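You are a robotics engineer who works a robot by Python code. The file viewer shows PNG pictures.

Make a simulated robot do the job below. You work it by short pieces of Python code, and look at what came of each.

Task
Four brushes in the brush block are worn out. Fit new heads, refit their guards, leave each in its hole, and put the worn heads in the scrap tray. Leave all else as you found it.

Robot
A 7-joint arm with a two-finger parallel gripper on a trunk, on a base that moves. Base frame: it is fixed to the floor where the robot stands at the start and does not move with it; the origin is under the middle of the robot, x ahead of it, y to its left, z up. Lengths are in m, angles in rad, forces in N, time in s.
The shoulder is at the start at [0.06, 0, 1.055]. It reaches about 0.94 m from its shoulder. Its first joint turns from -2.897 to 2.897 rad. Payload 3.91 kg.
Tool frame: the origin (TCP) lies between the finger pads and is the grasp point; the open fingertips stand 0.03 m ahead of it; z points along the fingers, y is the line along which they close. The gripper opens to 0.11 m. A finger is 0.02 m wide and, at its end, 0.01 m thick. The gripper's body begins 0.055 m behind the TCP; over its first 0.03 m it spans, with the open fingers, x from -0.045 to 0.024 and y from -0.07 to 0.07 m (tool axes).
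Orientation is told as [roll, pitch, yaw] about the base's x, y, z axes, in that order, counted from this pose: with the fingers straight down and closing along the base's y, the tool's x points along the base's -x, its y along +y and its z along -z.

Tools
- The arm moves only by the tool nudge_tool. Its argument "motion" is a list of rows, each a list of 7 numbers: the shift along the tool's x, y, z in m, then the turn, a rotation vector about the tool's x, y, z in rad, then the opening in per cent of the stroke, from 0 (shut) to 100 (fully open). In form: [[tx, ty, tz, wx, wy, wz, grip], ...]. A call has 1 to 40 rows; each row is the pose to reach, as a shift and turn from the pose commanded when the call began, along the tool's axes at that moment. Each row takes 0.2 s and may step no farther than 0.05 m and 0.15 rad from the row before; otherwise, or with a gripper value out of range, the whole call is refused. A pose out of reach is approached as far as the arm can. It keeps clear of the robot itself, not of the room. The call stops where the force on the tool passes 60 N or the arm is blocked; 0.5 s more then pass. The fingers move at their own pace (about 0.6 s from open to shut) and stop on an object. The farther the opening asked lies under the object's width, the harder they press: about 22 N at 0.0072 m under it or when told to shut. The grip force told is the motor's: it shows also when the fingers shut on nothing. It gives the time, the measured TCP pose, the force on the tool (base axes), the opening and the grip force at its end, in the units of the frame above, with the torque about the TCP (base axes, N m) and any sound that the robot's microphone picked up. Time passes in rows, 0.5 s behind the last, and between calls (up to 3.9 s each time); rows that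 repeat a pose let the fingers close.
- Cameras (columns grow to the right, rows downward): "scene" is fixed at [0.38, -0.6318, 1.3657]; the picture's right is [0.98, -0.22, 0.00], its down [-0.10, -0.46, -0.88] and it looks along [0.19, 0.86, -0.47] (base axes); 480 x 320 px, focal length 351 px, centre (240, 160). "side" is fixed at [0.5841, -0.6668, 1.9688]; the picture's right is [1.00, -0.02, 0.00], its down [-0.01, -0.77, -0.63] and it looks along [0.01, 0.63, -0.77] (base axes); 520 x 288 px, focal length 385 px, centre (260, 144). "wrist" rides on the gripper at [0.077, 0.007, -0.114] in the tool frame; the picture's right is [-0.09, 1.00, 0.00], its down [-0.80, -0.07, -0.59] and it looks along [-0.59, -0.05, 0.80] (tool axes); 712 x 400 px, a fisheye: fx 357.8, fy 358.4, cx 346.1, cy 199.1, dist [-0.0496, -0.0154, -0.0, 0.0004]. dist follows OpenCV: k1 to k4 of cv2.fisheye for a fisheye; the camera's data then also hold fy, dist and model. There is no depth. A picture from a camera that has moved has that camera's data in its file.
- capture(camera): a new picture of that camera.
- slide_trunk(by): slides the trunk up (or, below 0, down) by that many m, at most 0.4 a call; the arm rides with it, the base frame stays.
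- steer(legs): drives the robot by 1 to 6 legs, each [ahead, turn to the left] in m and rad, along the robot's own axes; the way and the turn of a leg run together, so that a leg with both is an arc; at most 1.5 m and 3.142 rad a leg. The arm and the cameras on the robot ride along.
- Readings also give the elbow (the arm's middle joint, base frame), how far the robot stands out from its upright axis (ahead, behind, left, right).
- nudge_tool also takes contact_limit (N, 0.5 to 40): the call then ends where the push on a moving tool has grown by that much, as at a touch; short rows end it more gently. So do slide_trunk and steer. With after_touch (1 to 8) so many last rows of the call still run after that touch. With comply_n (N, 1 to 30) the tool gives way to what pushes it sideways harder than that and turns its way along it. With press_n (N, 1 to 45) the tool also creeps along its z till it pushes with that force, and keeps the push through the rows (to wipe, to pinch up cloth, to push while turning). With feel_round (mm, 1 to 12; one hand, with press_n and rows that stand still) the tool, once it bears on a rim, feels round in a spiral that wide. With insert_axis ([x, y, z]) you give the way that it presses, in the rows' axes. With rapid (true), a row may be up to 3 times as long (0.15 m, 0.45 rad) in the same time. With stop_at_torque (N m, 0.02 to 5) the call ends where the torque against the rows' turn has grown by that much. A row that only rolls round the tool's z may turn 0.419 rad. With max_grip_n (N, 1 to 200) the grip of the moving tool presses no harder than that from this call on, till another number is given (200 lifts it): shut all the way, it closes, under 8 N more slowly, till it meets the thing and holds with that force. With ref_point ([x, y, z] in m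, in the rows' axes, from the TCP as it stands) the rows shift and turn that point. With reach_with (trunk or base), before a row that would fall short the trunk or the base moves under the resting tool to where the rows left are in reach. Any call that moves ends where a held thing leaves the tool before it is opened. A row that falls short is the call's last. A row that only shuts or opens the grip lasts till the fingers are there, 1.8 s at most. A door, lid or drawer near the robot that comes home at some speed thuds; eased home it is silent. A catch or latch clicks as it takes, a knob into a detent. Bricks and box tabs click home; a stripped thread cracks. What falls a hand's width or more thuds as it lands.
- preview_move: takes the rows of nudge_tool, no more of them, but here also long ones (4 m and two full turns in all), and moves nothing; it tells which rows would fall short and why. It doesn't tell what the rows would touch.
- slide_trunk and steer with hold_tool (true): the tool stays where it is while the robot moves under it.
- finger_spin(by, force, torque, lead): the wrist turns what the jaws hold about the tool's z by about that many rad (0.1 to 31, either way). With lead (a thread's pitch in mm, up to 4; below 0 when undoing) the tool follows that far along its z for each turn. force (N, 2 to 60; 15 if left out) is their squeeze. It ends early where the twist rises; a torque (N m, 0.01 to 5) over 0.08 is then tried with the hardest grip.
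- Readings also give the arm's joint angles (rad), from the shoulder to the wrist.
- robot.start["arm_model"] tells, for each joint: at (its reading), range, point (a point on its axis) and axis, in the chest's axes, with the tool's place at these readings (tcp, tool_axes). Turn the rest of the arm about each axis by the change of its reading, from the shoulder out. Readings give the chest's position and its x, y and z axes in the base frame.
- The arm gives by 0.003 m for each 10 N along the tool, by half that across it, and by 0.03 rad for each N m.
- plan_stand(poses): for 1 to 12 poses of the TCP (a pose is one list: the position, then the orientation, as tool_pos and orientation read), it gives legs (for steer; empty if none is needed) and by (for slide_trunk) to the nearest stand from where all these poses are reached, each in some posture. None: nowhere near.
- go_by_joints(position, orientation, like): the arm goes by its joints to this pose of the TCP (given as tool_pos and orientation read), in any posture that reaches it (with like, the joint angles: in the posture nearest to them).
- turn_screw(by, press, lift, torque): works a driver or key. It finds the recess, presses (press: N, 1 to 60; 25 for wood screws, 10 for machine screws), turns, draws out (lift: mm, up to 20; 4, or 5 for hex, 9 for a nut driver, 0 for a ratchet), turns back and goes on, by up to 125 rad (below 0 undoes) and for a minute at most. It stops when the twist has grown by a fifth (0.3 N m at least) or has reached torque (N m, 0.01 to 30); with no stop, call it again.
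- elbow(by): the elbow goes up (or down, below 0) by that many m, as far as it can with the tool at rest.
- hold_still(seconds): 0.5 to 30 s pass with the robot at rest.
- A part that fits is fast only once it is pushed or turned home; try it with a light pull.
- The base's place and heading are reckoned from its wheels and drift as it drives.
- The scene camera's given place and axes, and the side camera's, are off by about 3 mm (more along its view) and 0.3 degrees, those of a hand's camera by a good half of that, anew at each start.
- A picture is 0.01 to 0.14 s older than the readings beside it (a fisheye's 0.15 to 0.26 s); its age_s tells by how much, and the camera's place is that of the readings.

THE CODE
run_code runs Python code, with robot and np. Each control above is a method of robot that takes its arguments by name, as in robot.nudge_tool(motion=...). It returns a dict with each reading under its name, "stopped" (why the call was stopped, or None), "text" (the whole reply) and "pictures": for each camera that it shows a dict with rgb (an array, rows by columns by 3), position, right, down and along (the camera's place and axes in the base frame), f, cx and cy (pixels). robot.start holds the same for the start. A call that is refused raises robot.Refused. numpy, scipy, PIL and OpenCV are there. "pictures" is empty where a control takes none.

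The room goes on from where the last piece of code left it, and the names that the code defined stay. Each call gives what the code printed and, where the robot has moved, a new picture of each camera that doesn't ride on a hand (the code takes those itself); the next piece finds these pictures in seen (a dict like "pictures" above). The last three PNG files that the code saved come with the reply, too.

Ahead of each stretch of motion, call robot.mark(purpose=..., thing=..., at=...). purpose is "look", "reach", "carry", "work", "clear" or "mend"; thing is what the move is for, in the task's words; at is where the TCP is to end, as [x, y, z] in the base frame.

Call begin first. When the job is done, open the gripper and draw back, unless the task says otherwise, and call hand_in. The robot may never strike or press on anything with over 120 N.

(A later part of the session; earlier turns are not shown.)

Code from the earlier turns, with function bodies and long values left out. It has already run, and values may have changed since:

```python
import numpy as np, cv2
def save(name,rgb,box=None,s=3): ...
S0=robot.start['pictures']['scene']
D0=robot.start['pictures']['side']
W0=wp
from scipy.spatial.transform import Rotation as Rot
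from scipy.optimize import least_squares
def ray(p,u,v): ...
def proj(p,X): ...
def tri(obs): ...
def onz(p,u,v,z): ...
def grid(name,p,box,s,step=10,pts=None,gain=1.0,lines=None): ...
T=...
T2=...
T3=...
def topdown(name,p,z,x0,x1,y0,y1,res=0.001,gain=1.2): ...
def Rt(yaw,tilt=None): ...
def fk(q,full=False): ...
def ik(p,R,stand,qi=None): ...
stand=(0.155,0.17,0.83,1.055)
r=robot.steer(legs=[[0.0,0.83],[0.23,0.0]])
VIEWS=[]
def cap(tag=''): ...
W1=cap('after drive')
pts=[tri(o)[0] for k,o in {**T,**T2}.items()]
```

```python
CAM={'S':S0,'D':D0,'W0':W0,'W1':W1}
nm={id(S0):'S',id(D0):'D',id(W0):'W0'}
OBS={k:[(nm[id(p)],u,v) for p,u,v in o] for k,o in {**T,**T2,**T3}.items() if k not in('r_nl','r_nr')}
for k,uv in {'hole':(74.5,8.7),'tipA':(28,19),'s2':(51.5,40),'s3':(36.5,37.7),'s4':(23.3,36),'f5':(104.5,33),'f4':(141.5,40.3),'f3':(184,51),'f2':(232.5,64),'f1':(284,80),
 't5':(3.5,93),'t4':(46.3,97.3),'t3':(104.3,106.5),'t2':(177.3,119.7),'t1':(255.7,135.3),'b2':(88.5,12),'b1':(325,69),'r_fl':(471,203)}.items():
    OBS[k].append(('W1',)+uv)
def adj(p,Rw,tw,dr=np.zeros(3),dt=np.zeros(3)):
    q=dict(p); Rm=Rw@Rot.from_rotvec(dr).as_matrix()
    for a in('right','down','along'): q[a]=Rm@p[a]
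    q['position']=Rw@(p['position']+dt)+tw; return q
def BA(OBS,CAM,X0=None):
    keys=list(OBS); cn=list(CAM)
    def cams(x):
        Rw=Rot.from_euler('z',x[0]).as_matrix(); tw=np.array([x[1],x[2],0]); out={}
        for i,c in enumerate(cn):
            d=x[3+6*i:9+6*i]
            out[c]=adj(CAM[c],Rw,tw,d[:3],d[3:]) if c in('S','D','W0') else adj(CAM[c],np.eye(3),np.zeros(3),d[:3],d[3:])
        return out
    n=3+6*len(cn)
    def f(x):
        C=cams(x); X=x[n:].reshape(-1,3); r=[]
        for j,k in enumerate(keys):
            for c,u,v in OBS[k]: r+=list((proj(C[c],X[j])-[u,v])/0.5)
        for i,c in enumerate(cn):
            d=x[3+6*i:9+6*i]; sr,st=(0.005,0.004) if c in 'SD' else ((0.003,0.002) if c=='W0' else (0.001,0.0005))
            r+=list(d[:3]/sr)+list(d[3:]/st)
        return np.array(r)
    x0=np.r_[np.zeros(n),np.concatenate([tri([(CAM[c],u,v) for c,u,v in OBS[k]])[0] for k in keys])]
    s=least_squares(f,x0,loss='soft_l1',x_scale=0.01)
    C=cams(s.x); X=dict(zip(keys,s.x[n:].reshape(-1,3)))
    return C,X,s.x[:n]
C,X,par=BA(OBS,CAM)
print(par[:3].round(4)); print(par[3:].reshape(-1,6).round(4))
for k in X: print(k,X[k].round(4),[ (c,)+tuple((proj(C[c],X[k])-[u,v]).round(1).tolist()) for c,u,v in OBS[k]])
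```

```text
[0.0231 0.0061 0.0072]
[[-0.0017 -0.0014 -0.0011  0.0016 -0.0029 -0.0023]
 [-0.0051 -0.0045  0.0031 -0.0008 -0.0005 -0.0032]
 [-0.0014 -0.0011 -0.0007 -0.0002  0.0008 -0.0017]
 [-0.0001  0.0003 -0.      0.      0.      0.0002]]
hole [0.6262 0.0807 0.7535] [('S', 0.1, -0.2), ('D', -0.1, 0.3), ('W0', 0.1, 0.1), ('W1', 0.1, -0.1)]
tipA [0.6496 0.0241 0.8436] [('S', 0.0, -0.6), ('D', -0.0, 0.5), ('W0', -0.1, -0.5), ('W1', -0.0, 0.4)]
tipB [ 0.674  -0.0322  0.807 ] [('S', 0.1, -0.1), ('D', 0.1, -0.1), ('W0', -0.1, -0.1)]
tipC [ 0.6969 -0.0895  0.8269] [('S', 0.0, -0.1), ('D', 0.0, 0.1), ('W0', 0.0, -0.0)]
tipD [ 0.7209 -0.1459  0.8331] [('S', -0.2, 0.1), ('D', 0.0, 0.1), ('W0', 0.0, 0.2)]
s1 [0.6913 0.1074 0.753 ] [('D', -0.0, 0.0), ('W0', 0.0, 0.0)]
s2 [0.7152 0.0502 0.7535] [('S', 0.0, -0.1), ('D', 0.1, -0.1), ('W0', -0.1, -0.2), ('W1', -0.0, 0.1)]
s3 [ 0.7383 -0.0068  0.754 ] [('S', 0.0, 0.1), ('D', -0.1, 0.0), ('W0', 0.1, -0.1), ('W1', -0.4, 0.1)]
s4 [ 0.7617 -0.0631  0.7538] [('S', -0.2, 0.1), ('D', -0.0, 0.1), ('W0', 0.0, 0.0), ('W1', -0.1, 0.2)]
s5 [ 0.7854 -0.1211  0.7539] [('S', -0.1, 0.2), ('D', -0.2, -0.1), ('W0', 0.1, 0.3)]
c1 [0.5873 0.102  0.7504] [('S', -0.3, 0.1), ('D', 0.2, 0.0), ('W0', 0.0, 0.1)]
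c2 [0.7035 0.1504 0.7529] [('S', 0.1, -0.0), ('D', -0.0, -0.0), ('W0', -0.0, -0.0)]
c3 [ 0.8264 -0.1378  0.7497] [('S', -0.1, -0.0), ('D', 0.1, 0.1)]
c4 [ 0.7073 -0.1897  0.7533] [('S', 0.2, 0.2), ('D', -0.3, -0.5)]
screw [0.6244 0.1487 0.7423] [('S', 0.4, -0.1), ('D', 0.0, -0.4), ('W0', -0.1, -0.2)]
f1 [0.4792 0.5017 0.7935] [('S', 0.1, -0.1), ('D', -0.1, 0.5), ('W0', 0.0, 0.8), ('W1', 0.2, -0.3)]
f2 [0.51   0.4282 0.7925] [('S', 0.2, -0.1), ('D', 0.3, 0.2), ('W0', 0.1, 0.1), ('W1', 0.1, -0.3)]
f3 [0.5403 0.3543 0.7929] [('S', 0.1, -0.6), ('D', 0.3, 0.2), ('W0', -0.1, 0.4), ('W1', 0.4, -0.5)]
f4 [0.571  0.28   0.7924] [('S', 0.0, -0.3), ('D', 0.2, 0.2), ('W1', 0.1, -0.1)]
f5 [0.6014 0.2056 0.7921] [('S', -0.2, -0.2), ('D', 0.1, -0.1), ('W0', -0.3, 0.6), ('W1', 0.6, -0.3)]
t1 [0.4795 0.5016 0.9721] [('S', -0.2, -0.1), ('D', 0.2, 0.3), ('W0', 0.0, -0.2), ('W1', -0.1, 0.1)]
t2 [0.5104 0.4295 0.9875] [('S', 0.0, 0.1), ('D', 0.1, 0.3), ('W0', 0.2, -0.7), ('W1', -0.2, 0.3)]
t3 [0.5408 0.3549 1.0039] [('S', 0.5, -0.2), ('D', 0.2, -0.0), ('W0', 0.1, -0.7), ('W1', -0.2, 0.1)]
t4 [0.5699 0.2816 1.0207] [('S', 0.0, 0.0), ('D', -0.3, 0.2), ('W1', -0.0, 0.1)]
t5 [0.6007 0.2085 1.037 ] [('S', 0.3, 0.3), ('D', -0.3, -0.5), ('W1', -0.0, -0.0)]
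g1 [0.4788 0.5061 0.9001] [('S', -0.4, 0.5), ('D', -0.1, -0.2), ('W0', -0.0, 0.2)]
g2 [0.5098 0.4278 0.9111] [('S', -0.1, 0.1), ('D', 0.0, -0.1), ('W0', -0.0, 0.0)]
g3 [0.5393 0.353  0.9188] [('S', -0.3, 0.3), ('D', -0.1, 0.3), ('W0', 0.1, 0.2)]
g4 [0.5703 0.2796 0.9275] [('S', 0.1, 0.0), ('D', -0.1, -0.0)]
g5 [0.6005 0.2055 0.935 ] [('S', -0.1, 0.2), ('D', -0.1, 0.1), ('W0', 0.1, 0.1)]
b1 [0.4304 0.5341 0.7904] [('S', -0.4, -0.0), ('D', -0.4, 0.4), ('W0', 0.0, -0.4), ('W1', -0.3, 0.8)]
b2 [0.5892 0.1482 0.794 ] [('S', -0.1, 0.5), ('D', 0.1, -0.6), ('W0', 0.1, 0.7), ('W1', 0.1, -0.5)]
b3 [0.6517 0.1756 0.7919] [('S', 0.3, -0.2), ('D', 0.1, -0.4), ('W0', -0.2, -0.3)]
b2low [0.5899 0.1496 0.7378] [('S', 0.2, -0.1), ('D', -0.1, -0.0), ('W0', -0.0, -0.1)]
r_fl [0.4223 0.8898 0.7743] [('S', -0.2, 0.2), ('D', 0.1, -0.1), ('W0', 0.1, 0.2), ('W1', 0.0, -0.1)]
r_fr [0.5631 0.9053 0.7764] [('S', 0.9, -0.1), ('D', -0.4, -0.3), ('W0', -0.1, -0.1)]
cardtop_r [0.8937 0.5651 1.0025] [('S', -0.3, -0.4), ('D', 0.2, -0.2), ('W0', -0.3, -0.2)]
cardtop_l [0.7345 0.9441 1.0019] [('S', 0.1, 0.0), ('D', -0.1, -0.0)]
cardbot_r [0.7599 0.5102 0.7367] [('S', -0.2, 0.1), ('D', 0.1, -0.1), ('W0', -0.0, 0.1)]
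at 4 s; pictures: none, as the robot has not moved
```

```python
SC,DC=C['S'],C['D']
def fixed(name,p=None):
    q=dict(SC if name=='scene' else DC)
    q['rgb']=(p or robot.capture(camera=name)['pictures'][name])['rgb']; return q
last=r
def Rof(o): return Rot.from_euler('xyz',o).as_matrix()@np.diag([-1.,1,-1])
def pose(): return np.array(last['tool_pos']),Rof(last['orientation'])
GRIP=100.0
def brief(r):
    print('t',r['clock'],'pos',r['tool_pos'],'ori',r['orientation'],'F',r['wrist_force'],'T',r['ft_torque'],'w',r['gripper_width'],'gf',r['grasp_force'],'stop',r['stopped'])
    ex=[l for l in r['text'].split('\n') if not any(l.startswith(k) for k in('clock','tool_pos','orientation','wrist_force','ft_torque','gripper_width','grasp_force','joint angles','elbow','trunk','robot x','stands out','chest'))]
    if ex: print('   ',' | '.join(ex))
def send(poses,**kw):
    "poses: list of (p,R,grip) in base frame"
    global last,GRIP
    p0,R0=pose(); rows=[]
    for p,R,g in poses:
        rows.append([*map(float,R0.T@(np.array(p)-p0)),*map(float,Rot.from_matrix(R0.T@R).as_rotvec()),float(g)])
    last=robot.nudge_tool(motion=rows,**kw); GRIP=poses[-1][2]; brief(last); return last
def path(wps,R1=None,g=None,gspan=(0,0.6),rspan=(0,0.8),vmax=0.044,acc=0.014,rad=0.04,v0=None,vend=None,p0=None,R0=None,g0=None):
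    "smooth rows through waypoints with rounded corners"
    a,b=pose(); p0=a if p0 is None else np.array(p0); R0=b if R0 is None else R0
    g0=GRIP if g0 is None else g0
    R1=R0 if R1 is None else R1; g=g0 if g is None else g
    W=[p0]+[np.array(w,float) for w in wps]; pts=[W[0]]
    rads=rad if hasattr(rad,'__len__') else [rad]*len(W)
    for i in range(1,len(W)-1):
        u=W[i-1]-W[i]; v=W[i+1]-W[i]; lu=np.linalg.norm(u); lv=np.linalg.norm(v)
        ru=min(rads[i-1],lu*(0.5 if i>1 else 1)); rv=min(rads[i-1],lv*(0.5 if i<len(W)-2 else 1))
        A=W[i]+u/lu*ru; B=W[i]+v/lv*rv
        for t in np.linspace(0,1,20): pts.append((1-t)**2*A+2*t*(1-t)*W[i]+t*t*B)
    pts.append(W[-1]); pts=np.array(pts)
    s=np.r_[0,np.cumsum(np.linalg.norm(np.diff(pts,axis=0),axis=1)+1e-9)]; L=s[-1]
    rv=Rot.from_matrix(R1@R0.T).as_rotvec()
    v0=acc*0.7 if v0 is None else v0; vend=acc*0.5 if vend is None else vend
    for n in range(1,200):
        i=np.arange(n); v=np.minimum(np.minimum(v0+acc*i,vend+acc*(n-1-i)),vmax)
        if v.sum()>=L and np.linalg.norm(rv)*v.max()/v.sum()/(rspan[1]-rspan[0])<0.14: break
    ss=np.cumsum(v)/v.sum(); out=[]
    for f in ss:
        p=np.array([np.interp(f*L,s,pts[:,k]) for k in range(3)])
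        fr=np.clip((f-rspan[0])/(rspan[1]-rspan[0]),0,1)
        out.append((p,Rot.from_rotvec(rv*fr).as_matrix()@R0,g if f>=gspan[0] else g0))
    return out
YAW=1.39; RW=Rt(YAW)
pc=lambda w: 100*w/0.11
B={1:np.array([0.4793,0.502]),2:np.array([0.510,0.4285]),3:np.array([0.5404,0.3545]),4:np.array([0.5705,0.2805]),5:np.array([0.601,0.2065])}
robot.mark(purpose='reach',thing='guard of the largest worn brush',at=[*B[5],1.0])
send(path([[*B[5],1.095]],RW,g=pc(0.058)))
W2=cap('over g5'); save('w.png',W2['rgb'],s=2)
```

```text
t 6.9 pos [0.6002, 0.2069, 1.0952] ori [0.002, -0.004, 1.39] F [0.4, -0.8, 0.2] T [0.0, 0.01, -0.03] w 0.0575 gf 0.0 stop None
    joints allow a turn about the tool's z of: [5.585, -1.396]
at 7 s; pictures: scene, side, w.png
```

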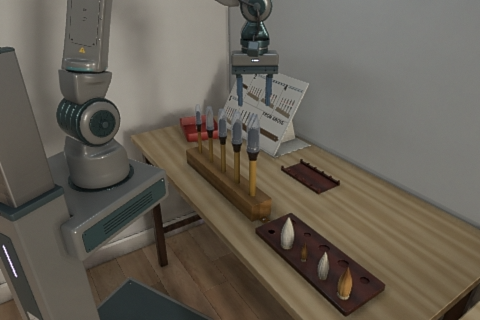

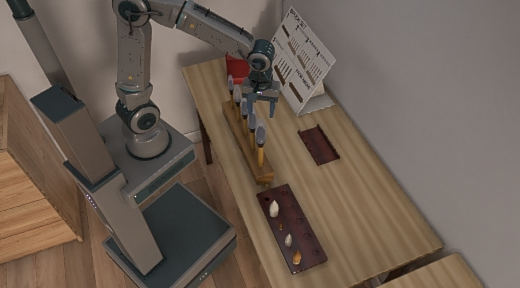

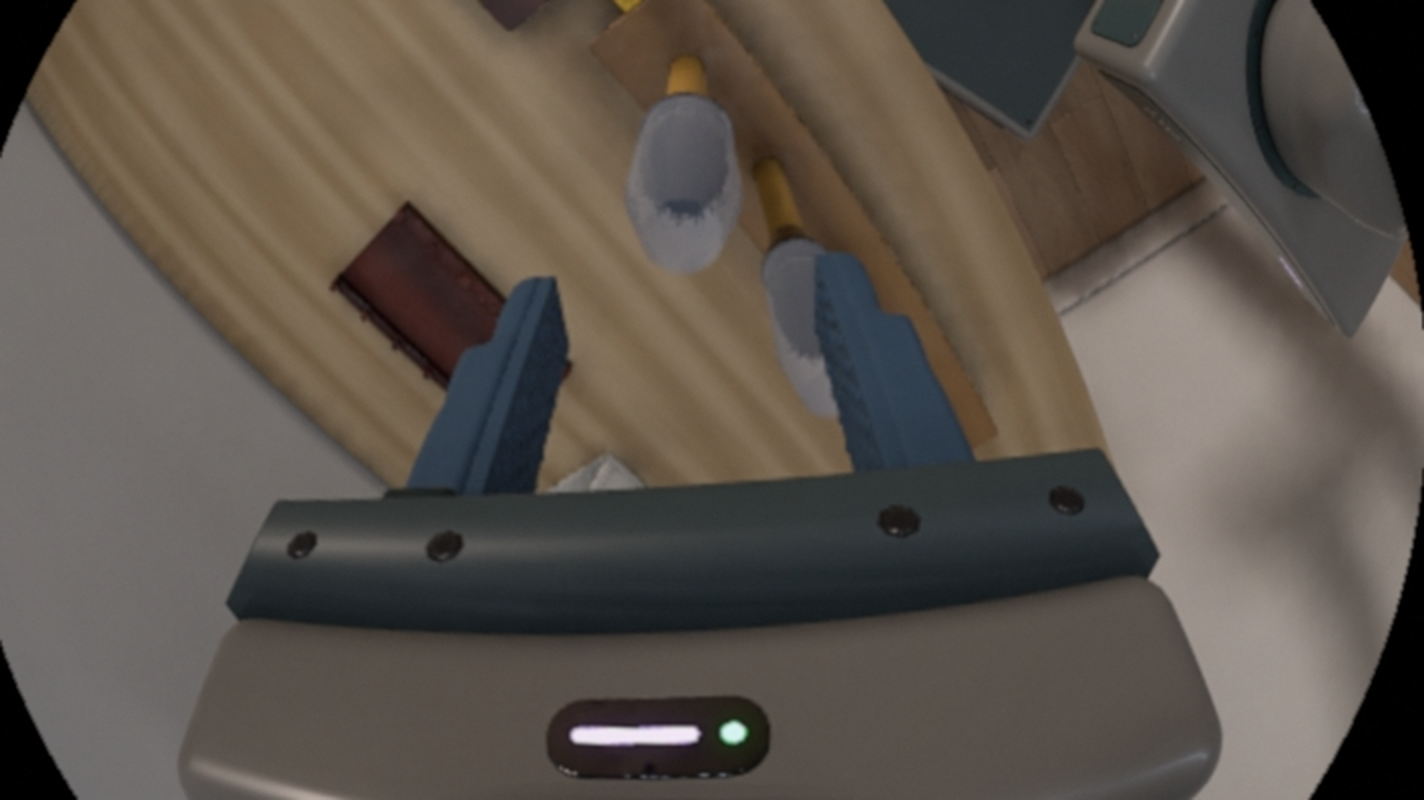

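```python
def circ(c,z,r,n=40): 
    t=np.linspace(0,2*np.pi,n); return np.stack([c[0]+r*np.cos(t),c[1]+r*np.sin(t),np.full(n,z)],1)
def fing(r=None):
    r=r or last; p=np.array(r['tool_pos']); R=Rof(r['orientation']); w=r['gripper_width']/2; L=[]
    for s in(-1,1):
        L.append([p+R@np.array(v) for v in[(0.01,s*w,-0.02),(0.01,s*w,0.03),(-0.01,s*w,0.03),(-0.01,s*w,-0.02)]])
    return L
p,R=pose(); print('cam in tool',R.T@(W2['position']-p),R.T@W2['right'],R.T@W2['along'])
grid('a.png',W2,(250,0,450,250),5,gain=1.5,lines=fing()+[circ(B[5],1.037,0.008),circ(B[5],0.935,0.017),circ(B[5],0.792,0.009),circ(B[4],0.792,0.008),circ(B[4],1.021,0.008),circ(B[4],0.9275,0.015)])
grid('b.png',W2,(290,10,400,150),9,gain=1.6)
```

```text
cam in tool [ 0.07794423  0.00816141 -0.1150966 ] [-0.08667257  0.99621813  0.00373915] [-0.59108427 -0.05450905  0.80466336]
at 7 s; pictures: a.png, b.png
```

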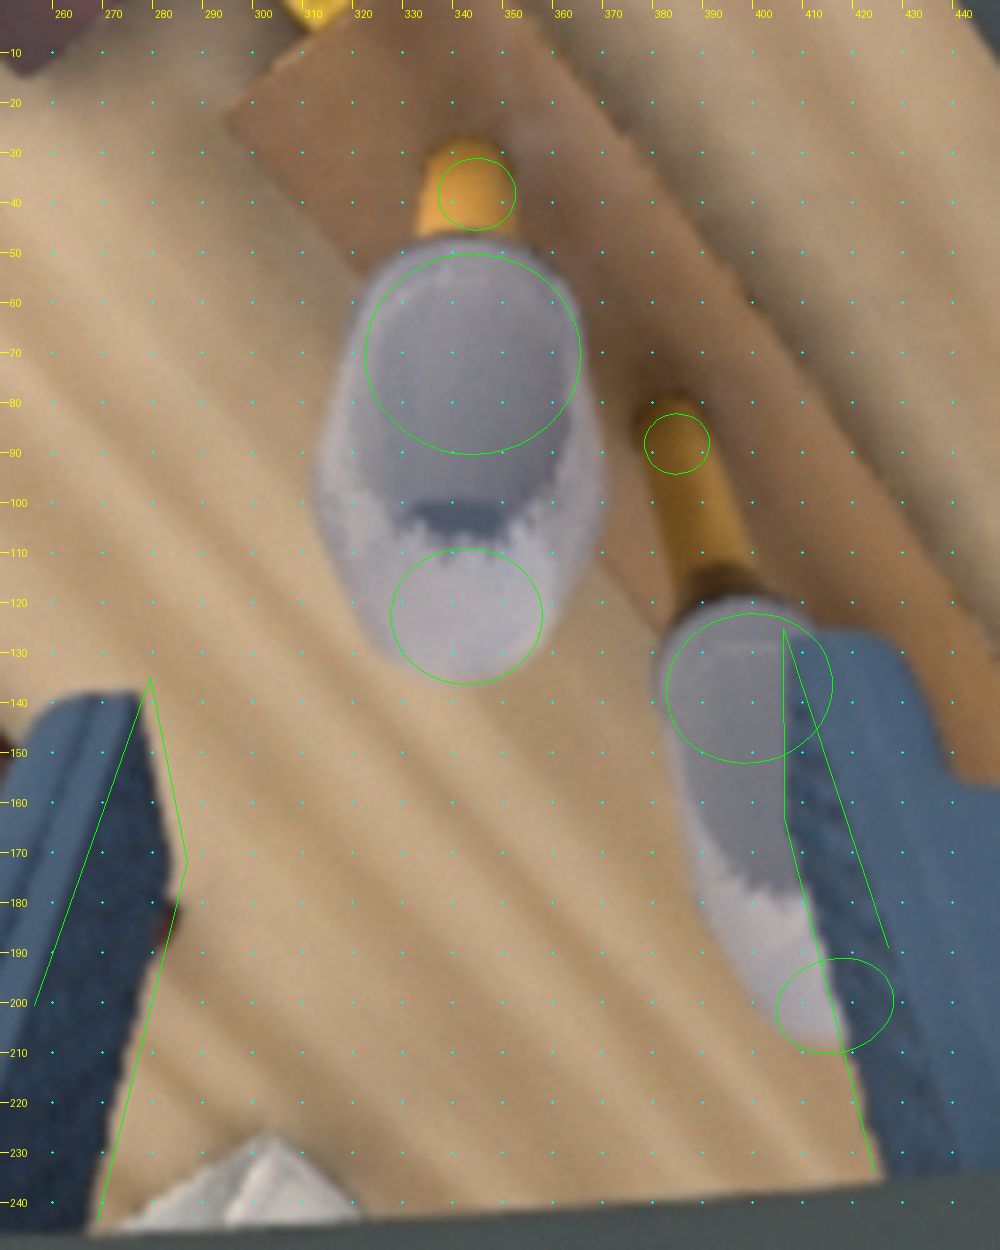

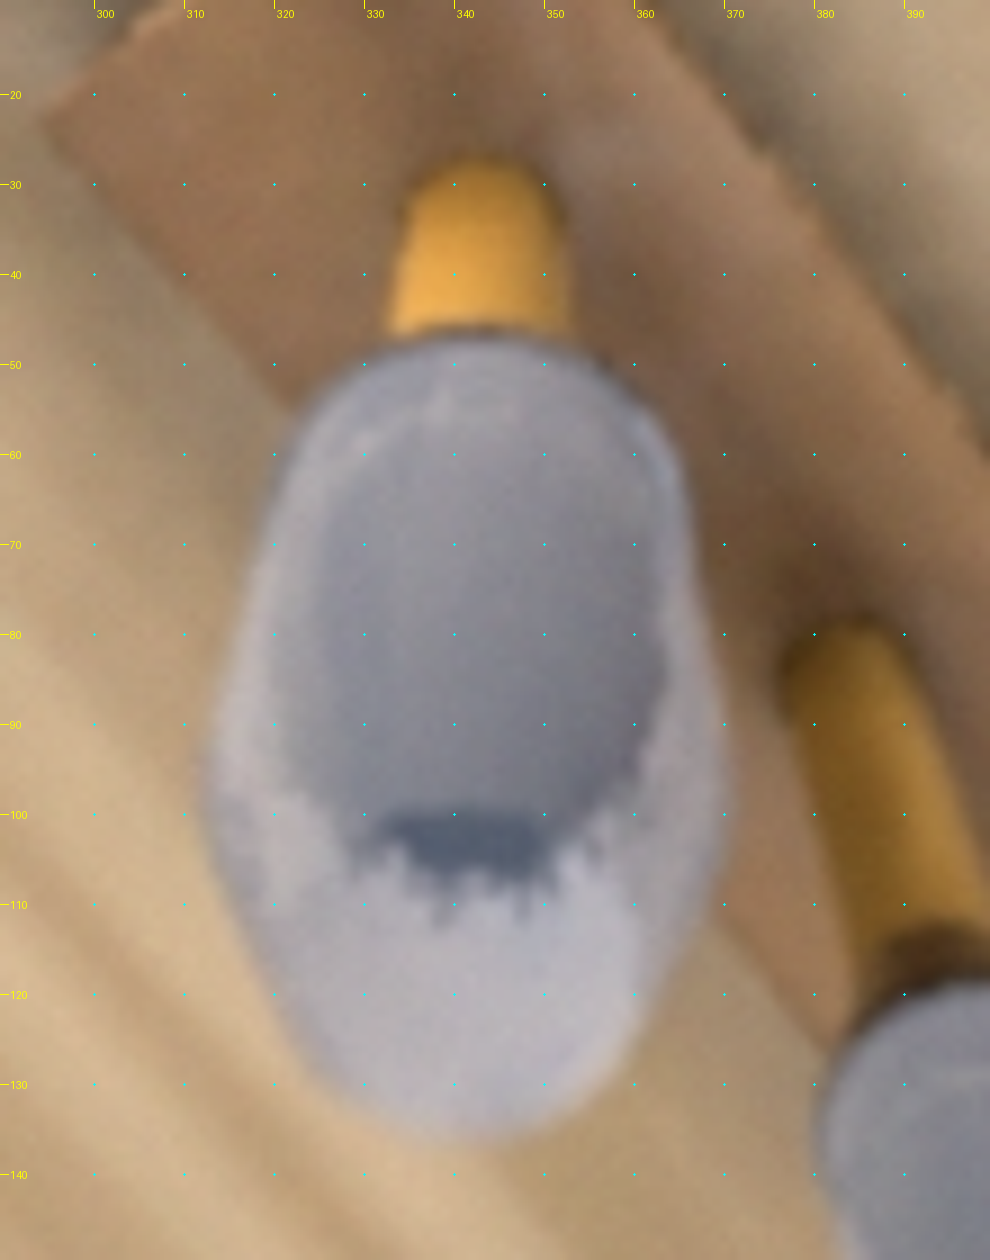

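```python
for W,rr in((W0,robot.start),(W1,r),(W2,last)):
    p=np.array(rr['tool_pos']);R=Rof(rr['orientation'])
    print(W['position'],W['right'],W['down'],W['along'])
    print('  tool',rr['tool_pos'],rr['orientation'],'cam in tool',(R.T@(W['position']-p)).round(4),(R.T@W['right']).round(4),(R.T@W['along']).round(4))
    a,b=fk(np.array(rr['joint angles'])); Cx=np.array(rr['chest axes']).T
    print('  fk',(Cx@a+rr['chest position']).round(4),Rot.from_matrix(Cx@b@np.diag([-1.,1,-1])).as_euler('xyz').round(4),rr['chest position'])
x=robot.capture(camera='wrist'); print(x['text']); print({a:b for a,b in x['pictures']['wrist'].items() if a!='rgb'})
print(np.abs(x['pictures']['wrist']['rgb'].astype(int)-W2['rgb']).mean())
print(last['text'])
```

```text
[0.3167 0.0613 1.275 ] [ 8.640e-02  9.962e-01 -1.000e-04] [ 0.8016 -0.0694  0.5939] [ 0.5917 -0.0513 -0.8046]
  tool [0.3915, 0.0562, 1.1609] [-0.001, -0.001, 0.001] cam in tool [ 0.0747  0.0051 -0.1142] [-8.740e-02  9.961e-01 -8.000e-04] [-0.5908 -0.0511  0.8052]
  fk [0.3928 0.0559 1.1611] [ 0.0002 -0.0006 -0.0013] [-0.0, 0.0007, 1.0552]
[0.3133 0.4603 1.2749] [-6.999e-01  7.142e-01  6.000e-04] [0.5747 0.5628 0.5942] [ 0.4239  0.4163 -0.8043]
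  tool [0.3693, 0.5133, 1.1592] [-0.001, 0.001, 0.863] cam in tool [ 0.0768  0.008  -0.1156] [-0.0876  0.9961 -0.0017] [-0.5927 -0.0506  0.8038]
  fk [0.3689 0.5132 1.1597] [-2.000e-04  1.800e-03  8.624e-01] [0.1559, 0.1791, 1.0546]
[0.5783 0.1312 1.21  ] [-0.9644  0.2644 -0.0014] [0.2113 0.7742 0.5967] [ 0.1589  0.5751 -0.8024]
  tool [0.6002, 0.2069, 1.0952] [0.002, -0.004, 1.39] cam in tool [ 0.0779  0.0082 -0.1151] [-0.0867  0.9962  0.0037] [-0.5911 -0.0545  0.8047]
  fk [0.5992 0.2064 1.095 ] [-0.0021 -0.0023  1.3928] [0.1559, 0.1788, 1.0546]
taken
{'position': array([0.5783, 0.1312, 1.21  ]), 'right': array([-0.9644,  0.2644, -0.0014]), 'down': array([0.2113, 0.7742, 0.5967]), 'along': array([ 0.1589,  0.5751, -0.8024]), 'f': 357.8, 'cx': 346.1, 'cy': 199.1, 'fy': 358.4, 'dist': array([-0.0496, -0.0154, -0.    ,  0.0004]), 'model': 'fisheye', 'age_s': 0.199}
8.003459737827715
clock: 6.9
tool_pos: [0.6002, 0.2069, 1.0952]
orientation: [0.002, -0.004, 1.39]
wrist_force: [0.4, -0.8, 0.2]
ft_torque: [0.0, 0.01, -0.03]
gripper_width: 0.0575
grasp_force: 0.0
joint angles: [0.157, 0.145, -0.822, 1.95, 0.122, 1.093, -1.559]
elbow: [0.2733, 0.2565, 1.4263]
joints allow a turn about the tool's z of: [5.585, -1.396]
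trunk travel left (down, up): [-0.5, 0.11]
robot x, y, heading: [0.1552, 0.1814, 0.869]
stands out: [0.363, 0.258, 0.266, 0.38]
chest position: [0.1559, 0.1788, 1.0546]
chest axes: [[0.6497, 0.7602, -0.0001], [-0.7602, 0.6497, 0.0001], [0.0002, 0.0, 1.0]]
at 7 s; pictures: none, as the robot has not moved
```

```python
def cap(tag='',n=6):
    ps=[robot.capture(camera='wrist')['pictures']['wrist'] for _ in range(n)]
    p=dict(ps[-1]); p['rgb']=np.mean([q['rgb'] for q in ps],0).round().astype(np.uint8); p['tag']=tag
    p['rd']={k:last[k] for k in('tool_pos','orientation','gripper_width','joint angles','chest position','chest axes')}
    VIEWS.append(p); return p
W2=cap('over g5')
grid('a.png',W2,(255,115,435,250),8,gain=1.7)
grid('b.png',W1,(195,130,255,255),9,gain=1.7)
grid('c.png',W1,(445,110,515,240),9,gain=1.7)
```

```text
at 7 s; pictures: a.png, b.png, c.png
```

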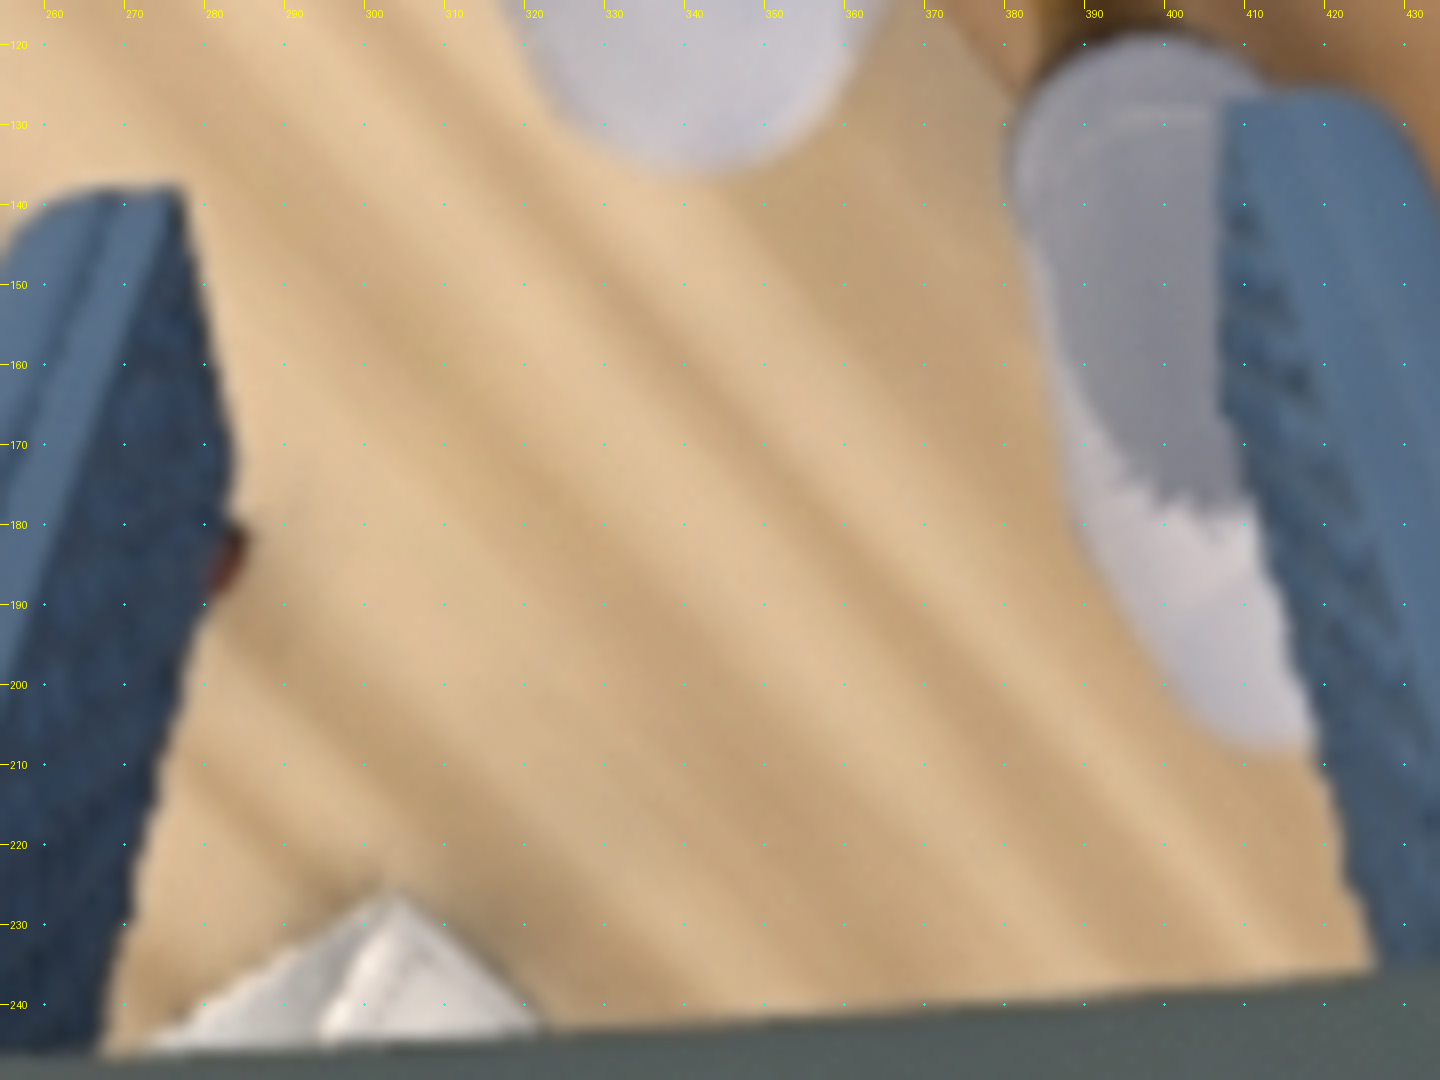

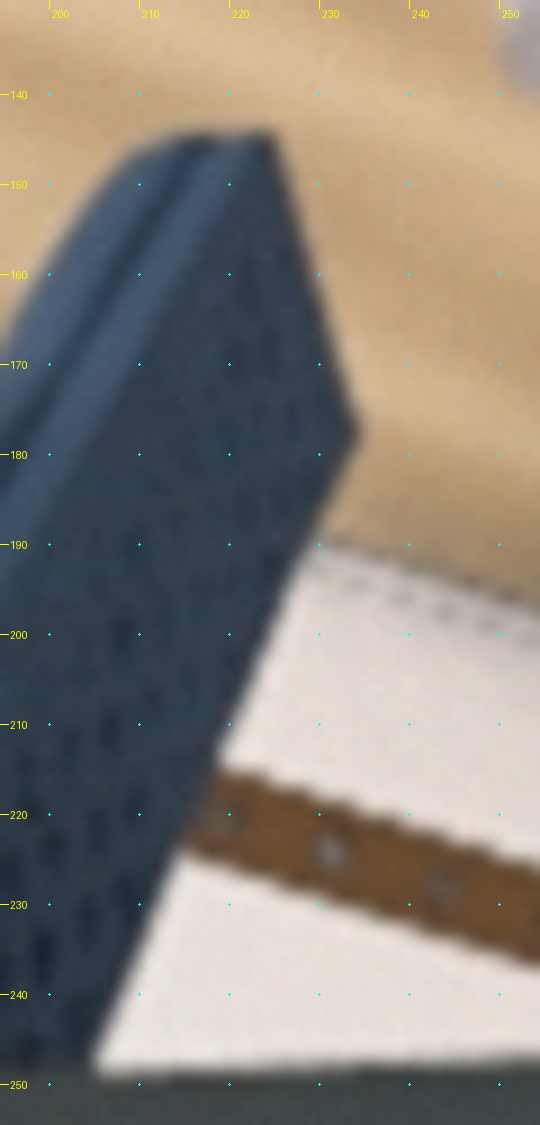

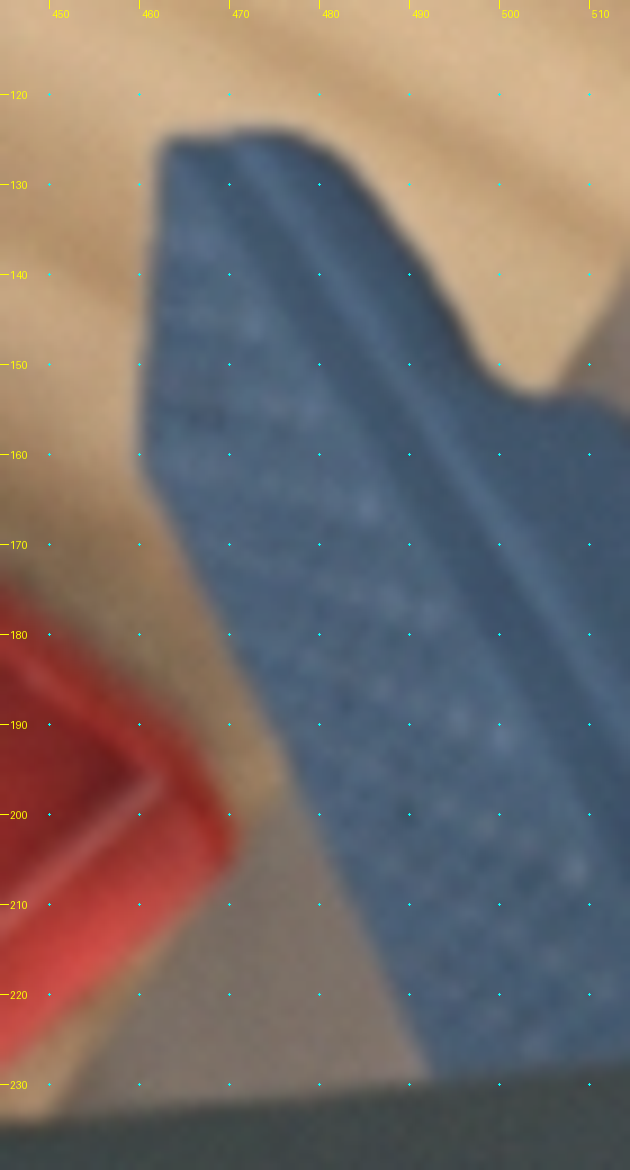

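```python
R0t=np.diag([-1.,1,-1])
MR0=R0t.T@np.stack([W0['right'],W0['down'],W0['along']],1)   # camera axes in tool frame (given)
U,_,Vt=np.linalg.svd(MR0); MR0=U@Vt
def camT(m,dr):
    q=dict(W0); Rm=Rot.from_rotvec(dr).as_matrix()@MR0
    q.update(position=np.array(m),right=Rm[:,0],down=Rm[:,1],along=Rm[:,2]); return q
FO=[(0.1098,-1,1,225,144),(0.1098,-1,-1,234.6,177.5),(0.1098,1,1,462.2,124.8),(0.1098,1,-1,459.8,161.7),
    (0.0575,-1,1,277.4,137.6),(0.0575,-1,-1,284.3,172.3),(0.0575,1,1,407.2,126.9),(0.0575,1,-1,406.7,164.5)]
FE=[(0.1098,-1,204.8,248),(0.1098,1,492.5,229.3),(0.0575,-1,267.2,246),(0.0575,1,426.4,235.3)]
def f(x):
    c=camT(x[:3],x[3:6]); r=[]
    for w,s,e,u,v in FO: r+=list((proj(c,[e*x[7],s*(w/2+x[6]),x[8]])-[u,v])/0.4)
    for j,(w,s,u,v) in enumerate(FE): r+=list((proj(c,[-x[7],s*(w/2+x[6]),x[9+j]])-[u,v])/0.4)
    return np.r_[r,x[3:6]/0.003,(x[:3]-[0.077,0.007,-0.114])/0.002,(x[7]-0.01)/0.0005,(x[8]-0.03)/0.0005]
s=least_squares(f,[0.077,0.007,-0.114,0,0,0,0,0.01,0.03,0,0,0,0],x_scale=0.001)
print(s.x.round(4)); print((s.fun[:24]*0.4).round(1))
MP=s.x[:3].copy(); MDR=s.x[3:6].copy()
def toolof(W):
    Rc=np.stack([W['right'],W['down'],W['along']],1); R=Rc@MR0.T; U,_,Vt=np.linalg.svd(R); R=U@Vt
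    return W['position']-R@np.array([0.077,0.007,-0.114]),R
def cal(W):
    p,R=toolof(W); c=camT(MP,MDR); q=dict(W)
    q.update(position=p+R@MP,right=R@c['right'],down=R@c['down'],along=R@c['along']); return q
for W in(W0,W1,W2):
    p,R=toolof(W); print(p.round(4),Rot.from_matrix(R@R0t).as_euler('xyz').round(4))
```

```text
[ 0.0784  0.0075 -0.1143 -0.0025  0.0003 -0.0014  0.0006  0.0097  0.03
 -0.0202 -0.0202 -0.0203 -0.0201]
[-0.1 -0.4 -0.1  0.2  0.3  0.2 -0.3 -0.6  0.1 -0.2  0.4  0.8 -0.1  0.3
  0.4 -0.4  0.   0.  -0.1  0.  -0.3 -0.1 -0.2  0.1]
[0.3937 0.0543 1.161 ] [0. 0. 0.]
[0.3687 0.5143 1.1609] [ 7.000e-04 -4.000e-04  8.618e-01]
[0.5993 0.206  1.0963] [-0.0017 -0.0034  1.3897]
at 7 s; pictures: none, as the robot has not moved
```

```python
CAM={'S':S0,'D':D0,'W0':cal(W0),'W1':cal(W1),'W2':cal(W2)}
for k,uv in {'f5':(342.8,34.7),'f4':(383.7,85.2),'b3':(294,22.7),'c2':(255,15.7),'t5':(341.4,122),'cardbot_r':(303,226),'g5':(342.3,68)}.items():
    OBS[k].append(('W2',)+uv)
C,X,par=BA(OBS,CAM)
print(par[:3].round(4)); print(par[3:].reshape(-1,6).round(4))
for k in X:
    if k[0] in'ftgb' or k in('c2','hole','cardbot_r'): print(k,X[k].round(4),[ (c,)+tuple((proj(C[c],X[k])-[u,v]).round(1).tolist()) for c,u,v in OBS[k]])
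SC,DC=C['S'],C['D']
```

```text
[0.0231 0.0062 0.0016]
[[-0.0016  0.0001 -0.0005  0.0013 -0.0047 -0.0024]
 [-0.0045 -0.0036  0.0035  0.0001 -0.0028 -0.0009]
 [-0.0031 -0.0003 -0.001  -0.0003  0.0018 -0.0023]
 [-0.0013  0.0005 -0.0005 -0.0002 -0.0004  0.0002]
 [ 0.0008 -0.0003 -0.0001  0.0002  0.0004 -0.    ]]
hole [0.6259 0.0773 0.7496] [('S', 0.1, -0.1), ('D', -0.1, 0.3), ('W0', 0.1, 0.0), ('W1', 0.0, -0.1)]
tipA [0.6496 0.0204 0.8402] [('S', 0.0, -0.6), ('D', -0.0, 0.5), ('W0', -0.1, -0.5), ('W1', -0.0, 0.4)]
tipB [ 0.6741 -0.0363  0.8035] [('S', 0.1, -0.1), ('D', 0.1, -0.1), ('W0', -0.1, -0.1)]
tipC [ 0.6972 -0.0938  0.8235] [('S', 0.0, -0.1), ('D', 0.0, 0.1), ('W0', 0.0, -0.0)]
tipD [ 0.7213 -0.1505  0.8296] [('S', -0.2, 0.1), ('D', 0.1, 0.1), ('W0', 0.0, 0.2)]
c2 [0.7035 0.1474 0.7491] [('S', 0.0, -0.0), ('D', -0.1, -0.0), ('W0', -0.1, -0.0), ('W2', -0.0, 0.1)]
f1 [0.4778 0.5011 0.7898] [('S', 0.0, -0.1), ('D', -0.2, 0.4), ('W0', 0.0, 0.8), ('W1', 0.2, -0.2)]
f2 [0.5089 0.4271 0.7888] [('S', 0.2, -0.1), ('D', 0.3, 0.2), ('W0', 0.2, 0.1), ('W1', 0.1, -0.2)]
f3 [0.5395 0.3527 0.7891] [('S', 0.1, -0.5), ('D', 0.3, 0.2), ('W0', -0.1, 0.4), ('W1', 0.4, -0.5)]
f4 [0.5697 0.2772 0.7888] [('S', -0.1, -0.1), ('D', 0.0, 0.3), ('W1', -0.0, -0.6), ('W2', -0.2, 0.3)]
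f5 [0.6009 0.2022 0.7886] [('S', -0.2, -0.0), ('D', 0.1, 0.0), ('W0', -0.7, 0.6), ('W1', 0.2, -0.5), ('W2', 0.1, 0.4)]
t1 [0.4785 0.5011 0.9696] [('S', -0.2, -0.1), ('D', 0.2, 0.2), ('W0', 0.0, -0.1), ('W1', -0.0, 0.1)]
t2 [0.5097 0.4284 0.9851] [('S', 0.1, 0.1), ('D', 0.2, 0.3), ('W0', 0.2, -0.7), ('W1', -0.2, 0.2)]
t3 [0.5405 0.3532 1.0016] [('S', 0.5, -0.2), ('D', 0.3, -0.0), ('W0', 0.1, -0.6), ('W1', -0.2, 0.0)]
t4 [0.5698 0.2794 1.0186] [('S', 0.1, -0.0), ('D', -0.2, 0.1), ('W1', 0.0, 0.0)]
t5 [0.6009 0.206  1.035 ] [('S', 0.4, 0.2), ('D', -0.2, -0.6), ('W1', -0.0, -0.0), ('W2', 0.0, -0.0)]
g1 [0.4777 0.5057 0.8969] [('S', -0.4, 0.5), ('D', -0.1, -0.3), ('W0', -0.0, 0.2)]
g2 [0.509  0.4267 0.9081] [('S', -0.1, 0.1), ('D', 0.0, -0.1), ('W0', -0.0, 0.0)]
g3 [0.5386 0.3512 0.9159] [('S', -0.3, 0.3), ('D', -0.1, 0.3), ('W0', 0.1, 0.2)]
g4 [0.5698 0.2773 0.9248] [('S', 0.1, 0.0), ('D', -0.1, -0.0)]
g5 [0.6008 0.2041 0.9316] [('S', 0.0, 0.2), ('D', 0.1, -0.1), ('W0', 0.9, 0.1), ('W2', -0.1, -0.3)]
b1 [0.4287 0.5338 0.7867] [('S', -0.4, -0.0), ('D', -0.5, 0.4), ('W0', 0.0, -0.4), ('W1', -0.3, 0.9)]
b2 [0.5888 0.1452 0.7903] [('S', -0.1, 0.6), ('D', 0.1, -0.5), ('W0', 0.1, 0.6), ('W1', 0.1, -0.5)]
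b3 [0.651  0.1708 0.7896] [('S', 0.4, -0.2), ('D', -0.0, -0.1), ('W0', -1.2, -0.1), ('W2', 0.2, 0.3)]
b2low [0.5894 0.1466 0.734 ] [('S', 0.2, -0.1), ('D', -0.1, 0.0), ('W0', 0.0, -0.1)]
cardbot_r [0.7605 0.5104 0.7324] [('S', -0.2, 0.0), ('D', 0.1, -0.2), ('W0', 0.1, 0.0), ('W2', -0.0, -0.1)]
at 7 s; pictures: none, as the robot has not moved
```

```python
LOG=[]
def pose():
    return toolof(robot.capture(camera='wrist')['pictures']['wrist'])
_send=send
def send(poses,**kw):
    r=_send(poses,**kw); p,R=pose()
    print('    camtool',p.round(4),Rot.from_matrix(R@R0t).as_euler('xyz').round(4),'aim',np.round(poses[-1][0],4),'err mm',((p-poses[-1][0])*1000).round(1))
    LOG.append((poses[-1][0],p,r['tool_pos'])); return r
def fing(W):
    p,R=toolof(W); w=W['rd']['gripper_width']/2+0.0006; L=[]
    for s in(-1,1):
        L.append([p+R@np.array(v) for v in[(0.01,s*w,-0.02),(0.01,s*w,0.03),(-0.01,s*w,0.03),(-0.01,s*w,-0.02)]])
    return L
send(path([[0.6009,0.205,0.993]],RW,vmax=0.025,acc=0.008))
W3=cap('at g5')
grid('a.png',cal(W3),(240,50,450,260),5,gain=1.5,lines=fing(W3)+[circ((0.6009,0.2041),0.9316,0.018),circ((0.6009,0.205),0.993,0.018),circ((0.6009,0.2022),0.7886,0.0095)])
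save('w.png',W3['rgb'],s=2)
```

```text
t 8.9 pos [0.602, 0.2048, 0.9911] ori [0.002, -0.004, 1.39] F [0.0, 0.3, -0.3] T [-0.02, 0.01, -0.03] w 0.0575 gf 0.0 stop None
    joints allow a turn about the tool's z of: [5.585, -1.396]
    camtool [0.6015 0.2053 0.9933] [-0.0024 -0.0034  1.3918] aim [0.6009 0.205  0.993 ] err mm [0.6 0.3 0.3]
at 9 s; pictures: scene, side, a.png, w.png
```

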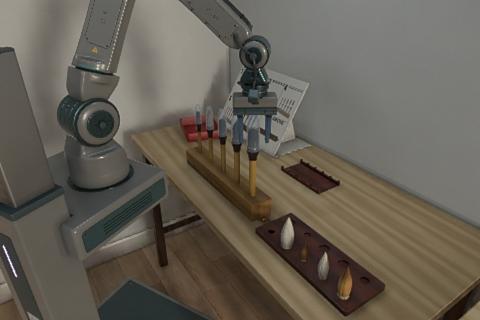

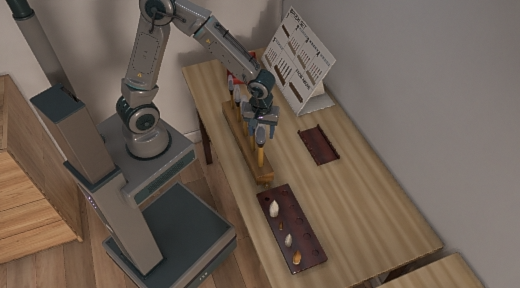

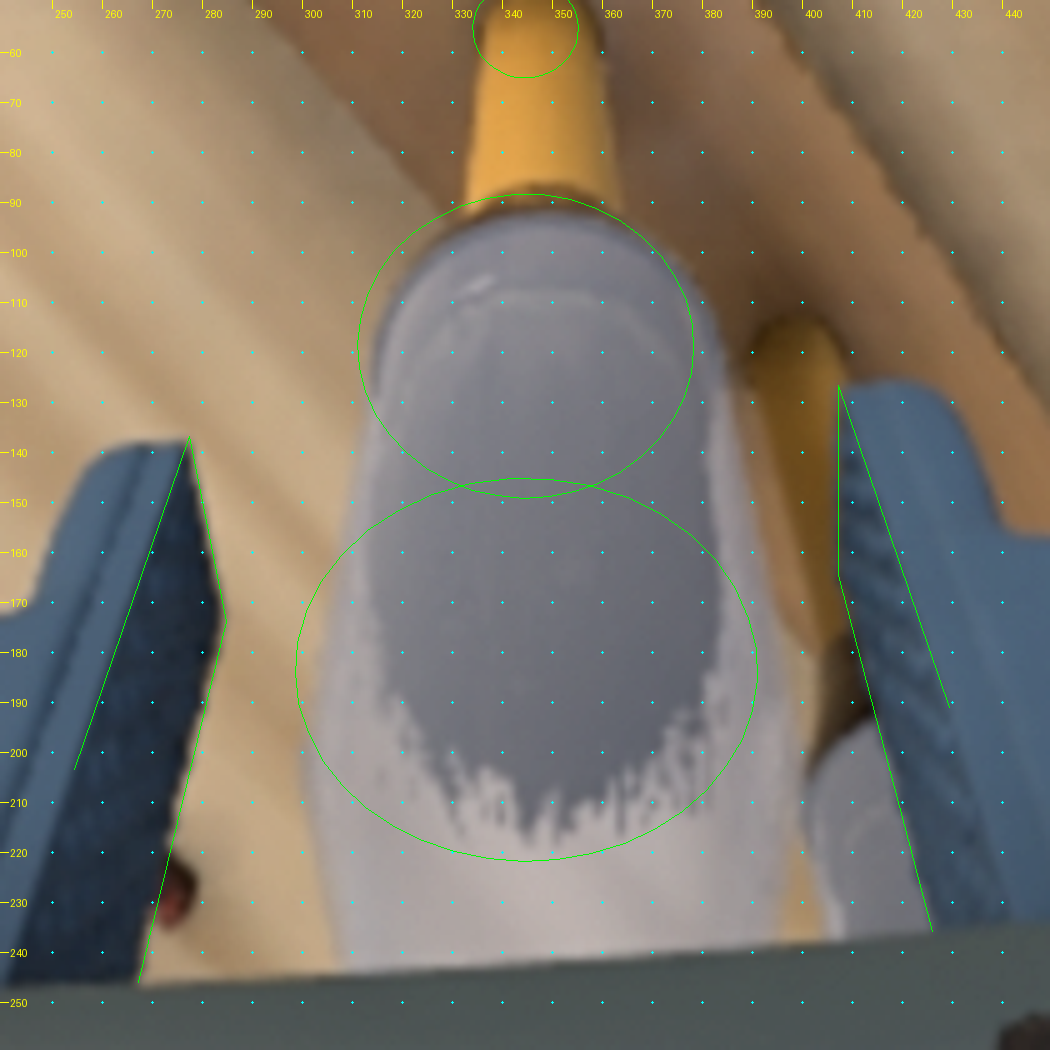

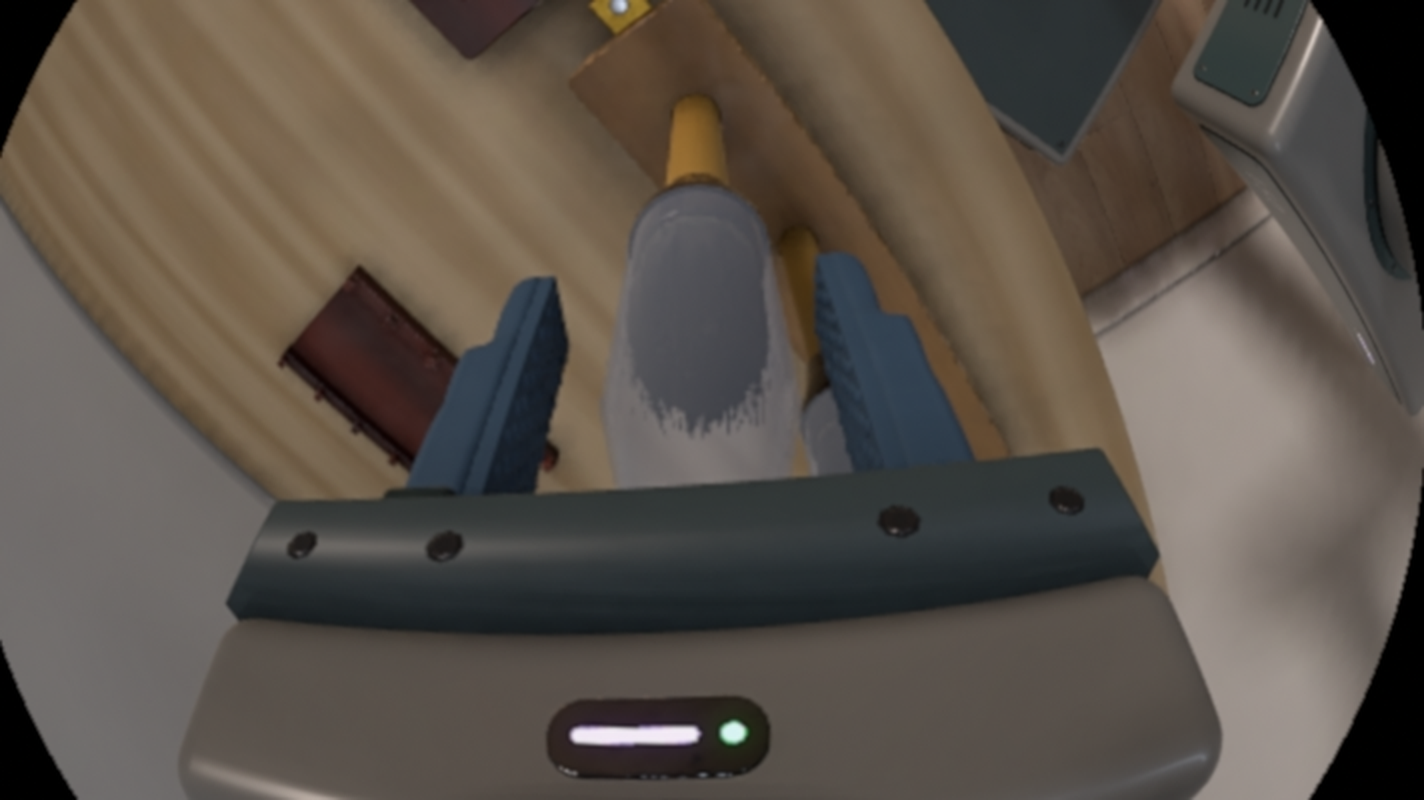

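```python
def rect(p,z,x0,x1,y0,y1,res=0.0005):
    xs=np.arange(x1,x0,-res); ys=np.arange(y1,y0,-res)
    Xg,Yg=np.meshgrid(xs,ys,indexing='ij'); P=np.stack([Xg,Yg,np.full_like(Xg,z)],-1)
    uv=proj(p,P).astype(np.float32)
    return cv2.remap(p['rgb'],uv[...,0],uv[...,1],cv2.INTER_CUBIC)
pp=[X[k] for k in('screw','b3','c2','f4','f5','cardbot_r','b2')]
grid('a.png',cal(W2),(150,0,420,190),5,gain=1.5,pts=pp)
grid('b.png',cal(W3),(130,0,420,240),5,gain=1.5,pts=pp)
for W in (W2,W3):
    rd=W['rd']; a,b=fk(np.array(rd['joint angles'])); Cx=np.array(rd['chest axes']).T
    print(rd); print('  fk',(Cx@a+rd['chest position']).round(4),Rot.from_matrix(Cx@b@R0t).as_euler('xyz').round(4))
im=np.hstack([W2['rgb'][:220,440:],W3['rgb'][:220,440:]]); save('c.png',im,s=2.5)
```

```text
{'tool_pos': [0.6002, 0.2069, 1.0952], 'orientation': [0.002, -0.004, 1.39], 'gripper_width': 0.0575, 'joint angles': [0.157, 0.145, -0.822, 1.95, 0.122, 1.093, -1.559], 'chest position': [0.1559, 0.1788, 1.0546], 'chest axes': [[0.6497, 0.7602, -0.0001], [-0.7602, 0.6497, 0.0001], [0.0002, 0.0, 1.0]]}
  fk [0.5992 0.2064 1.095 ] [-0.0021 -0.0023  1.3928]
{'tool_pos': [0.602, 0.2048, 0.9911], 'orientation': [0.002, -0.004, 1.39], 'gripper_width': 0.0575, 'joint angles': [0.234, 0.33, -0.789, 2.098, 0.321, 0.831, -1.742], 'chest position': [0.1558, 0.1788, 1.0548], 'chest axes': [[0.6497, 0.7602, 0.0], [-0.7602, 0.6497, 0.0], [0.0, 0.0, 1.0]]}
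  fk [0.6009 0.205  0.9916] [-0.0016 -0.0032  1.3902]
at 9 s; pictures: a.png, b.png, c.png
```

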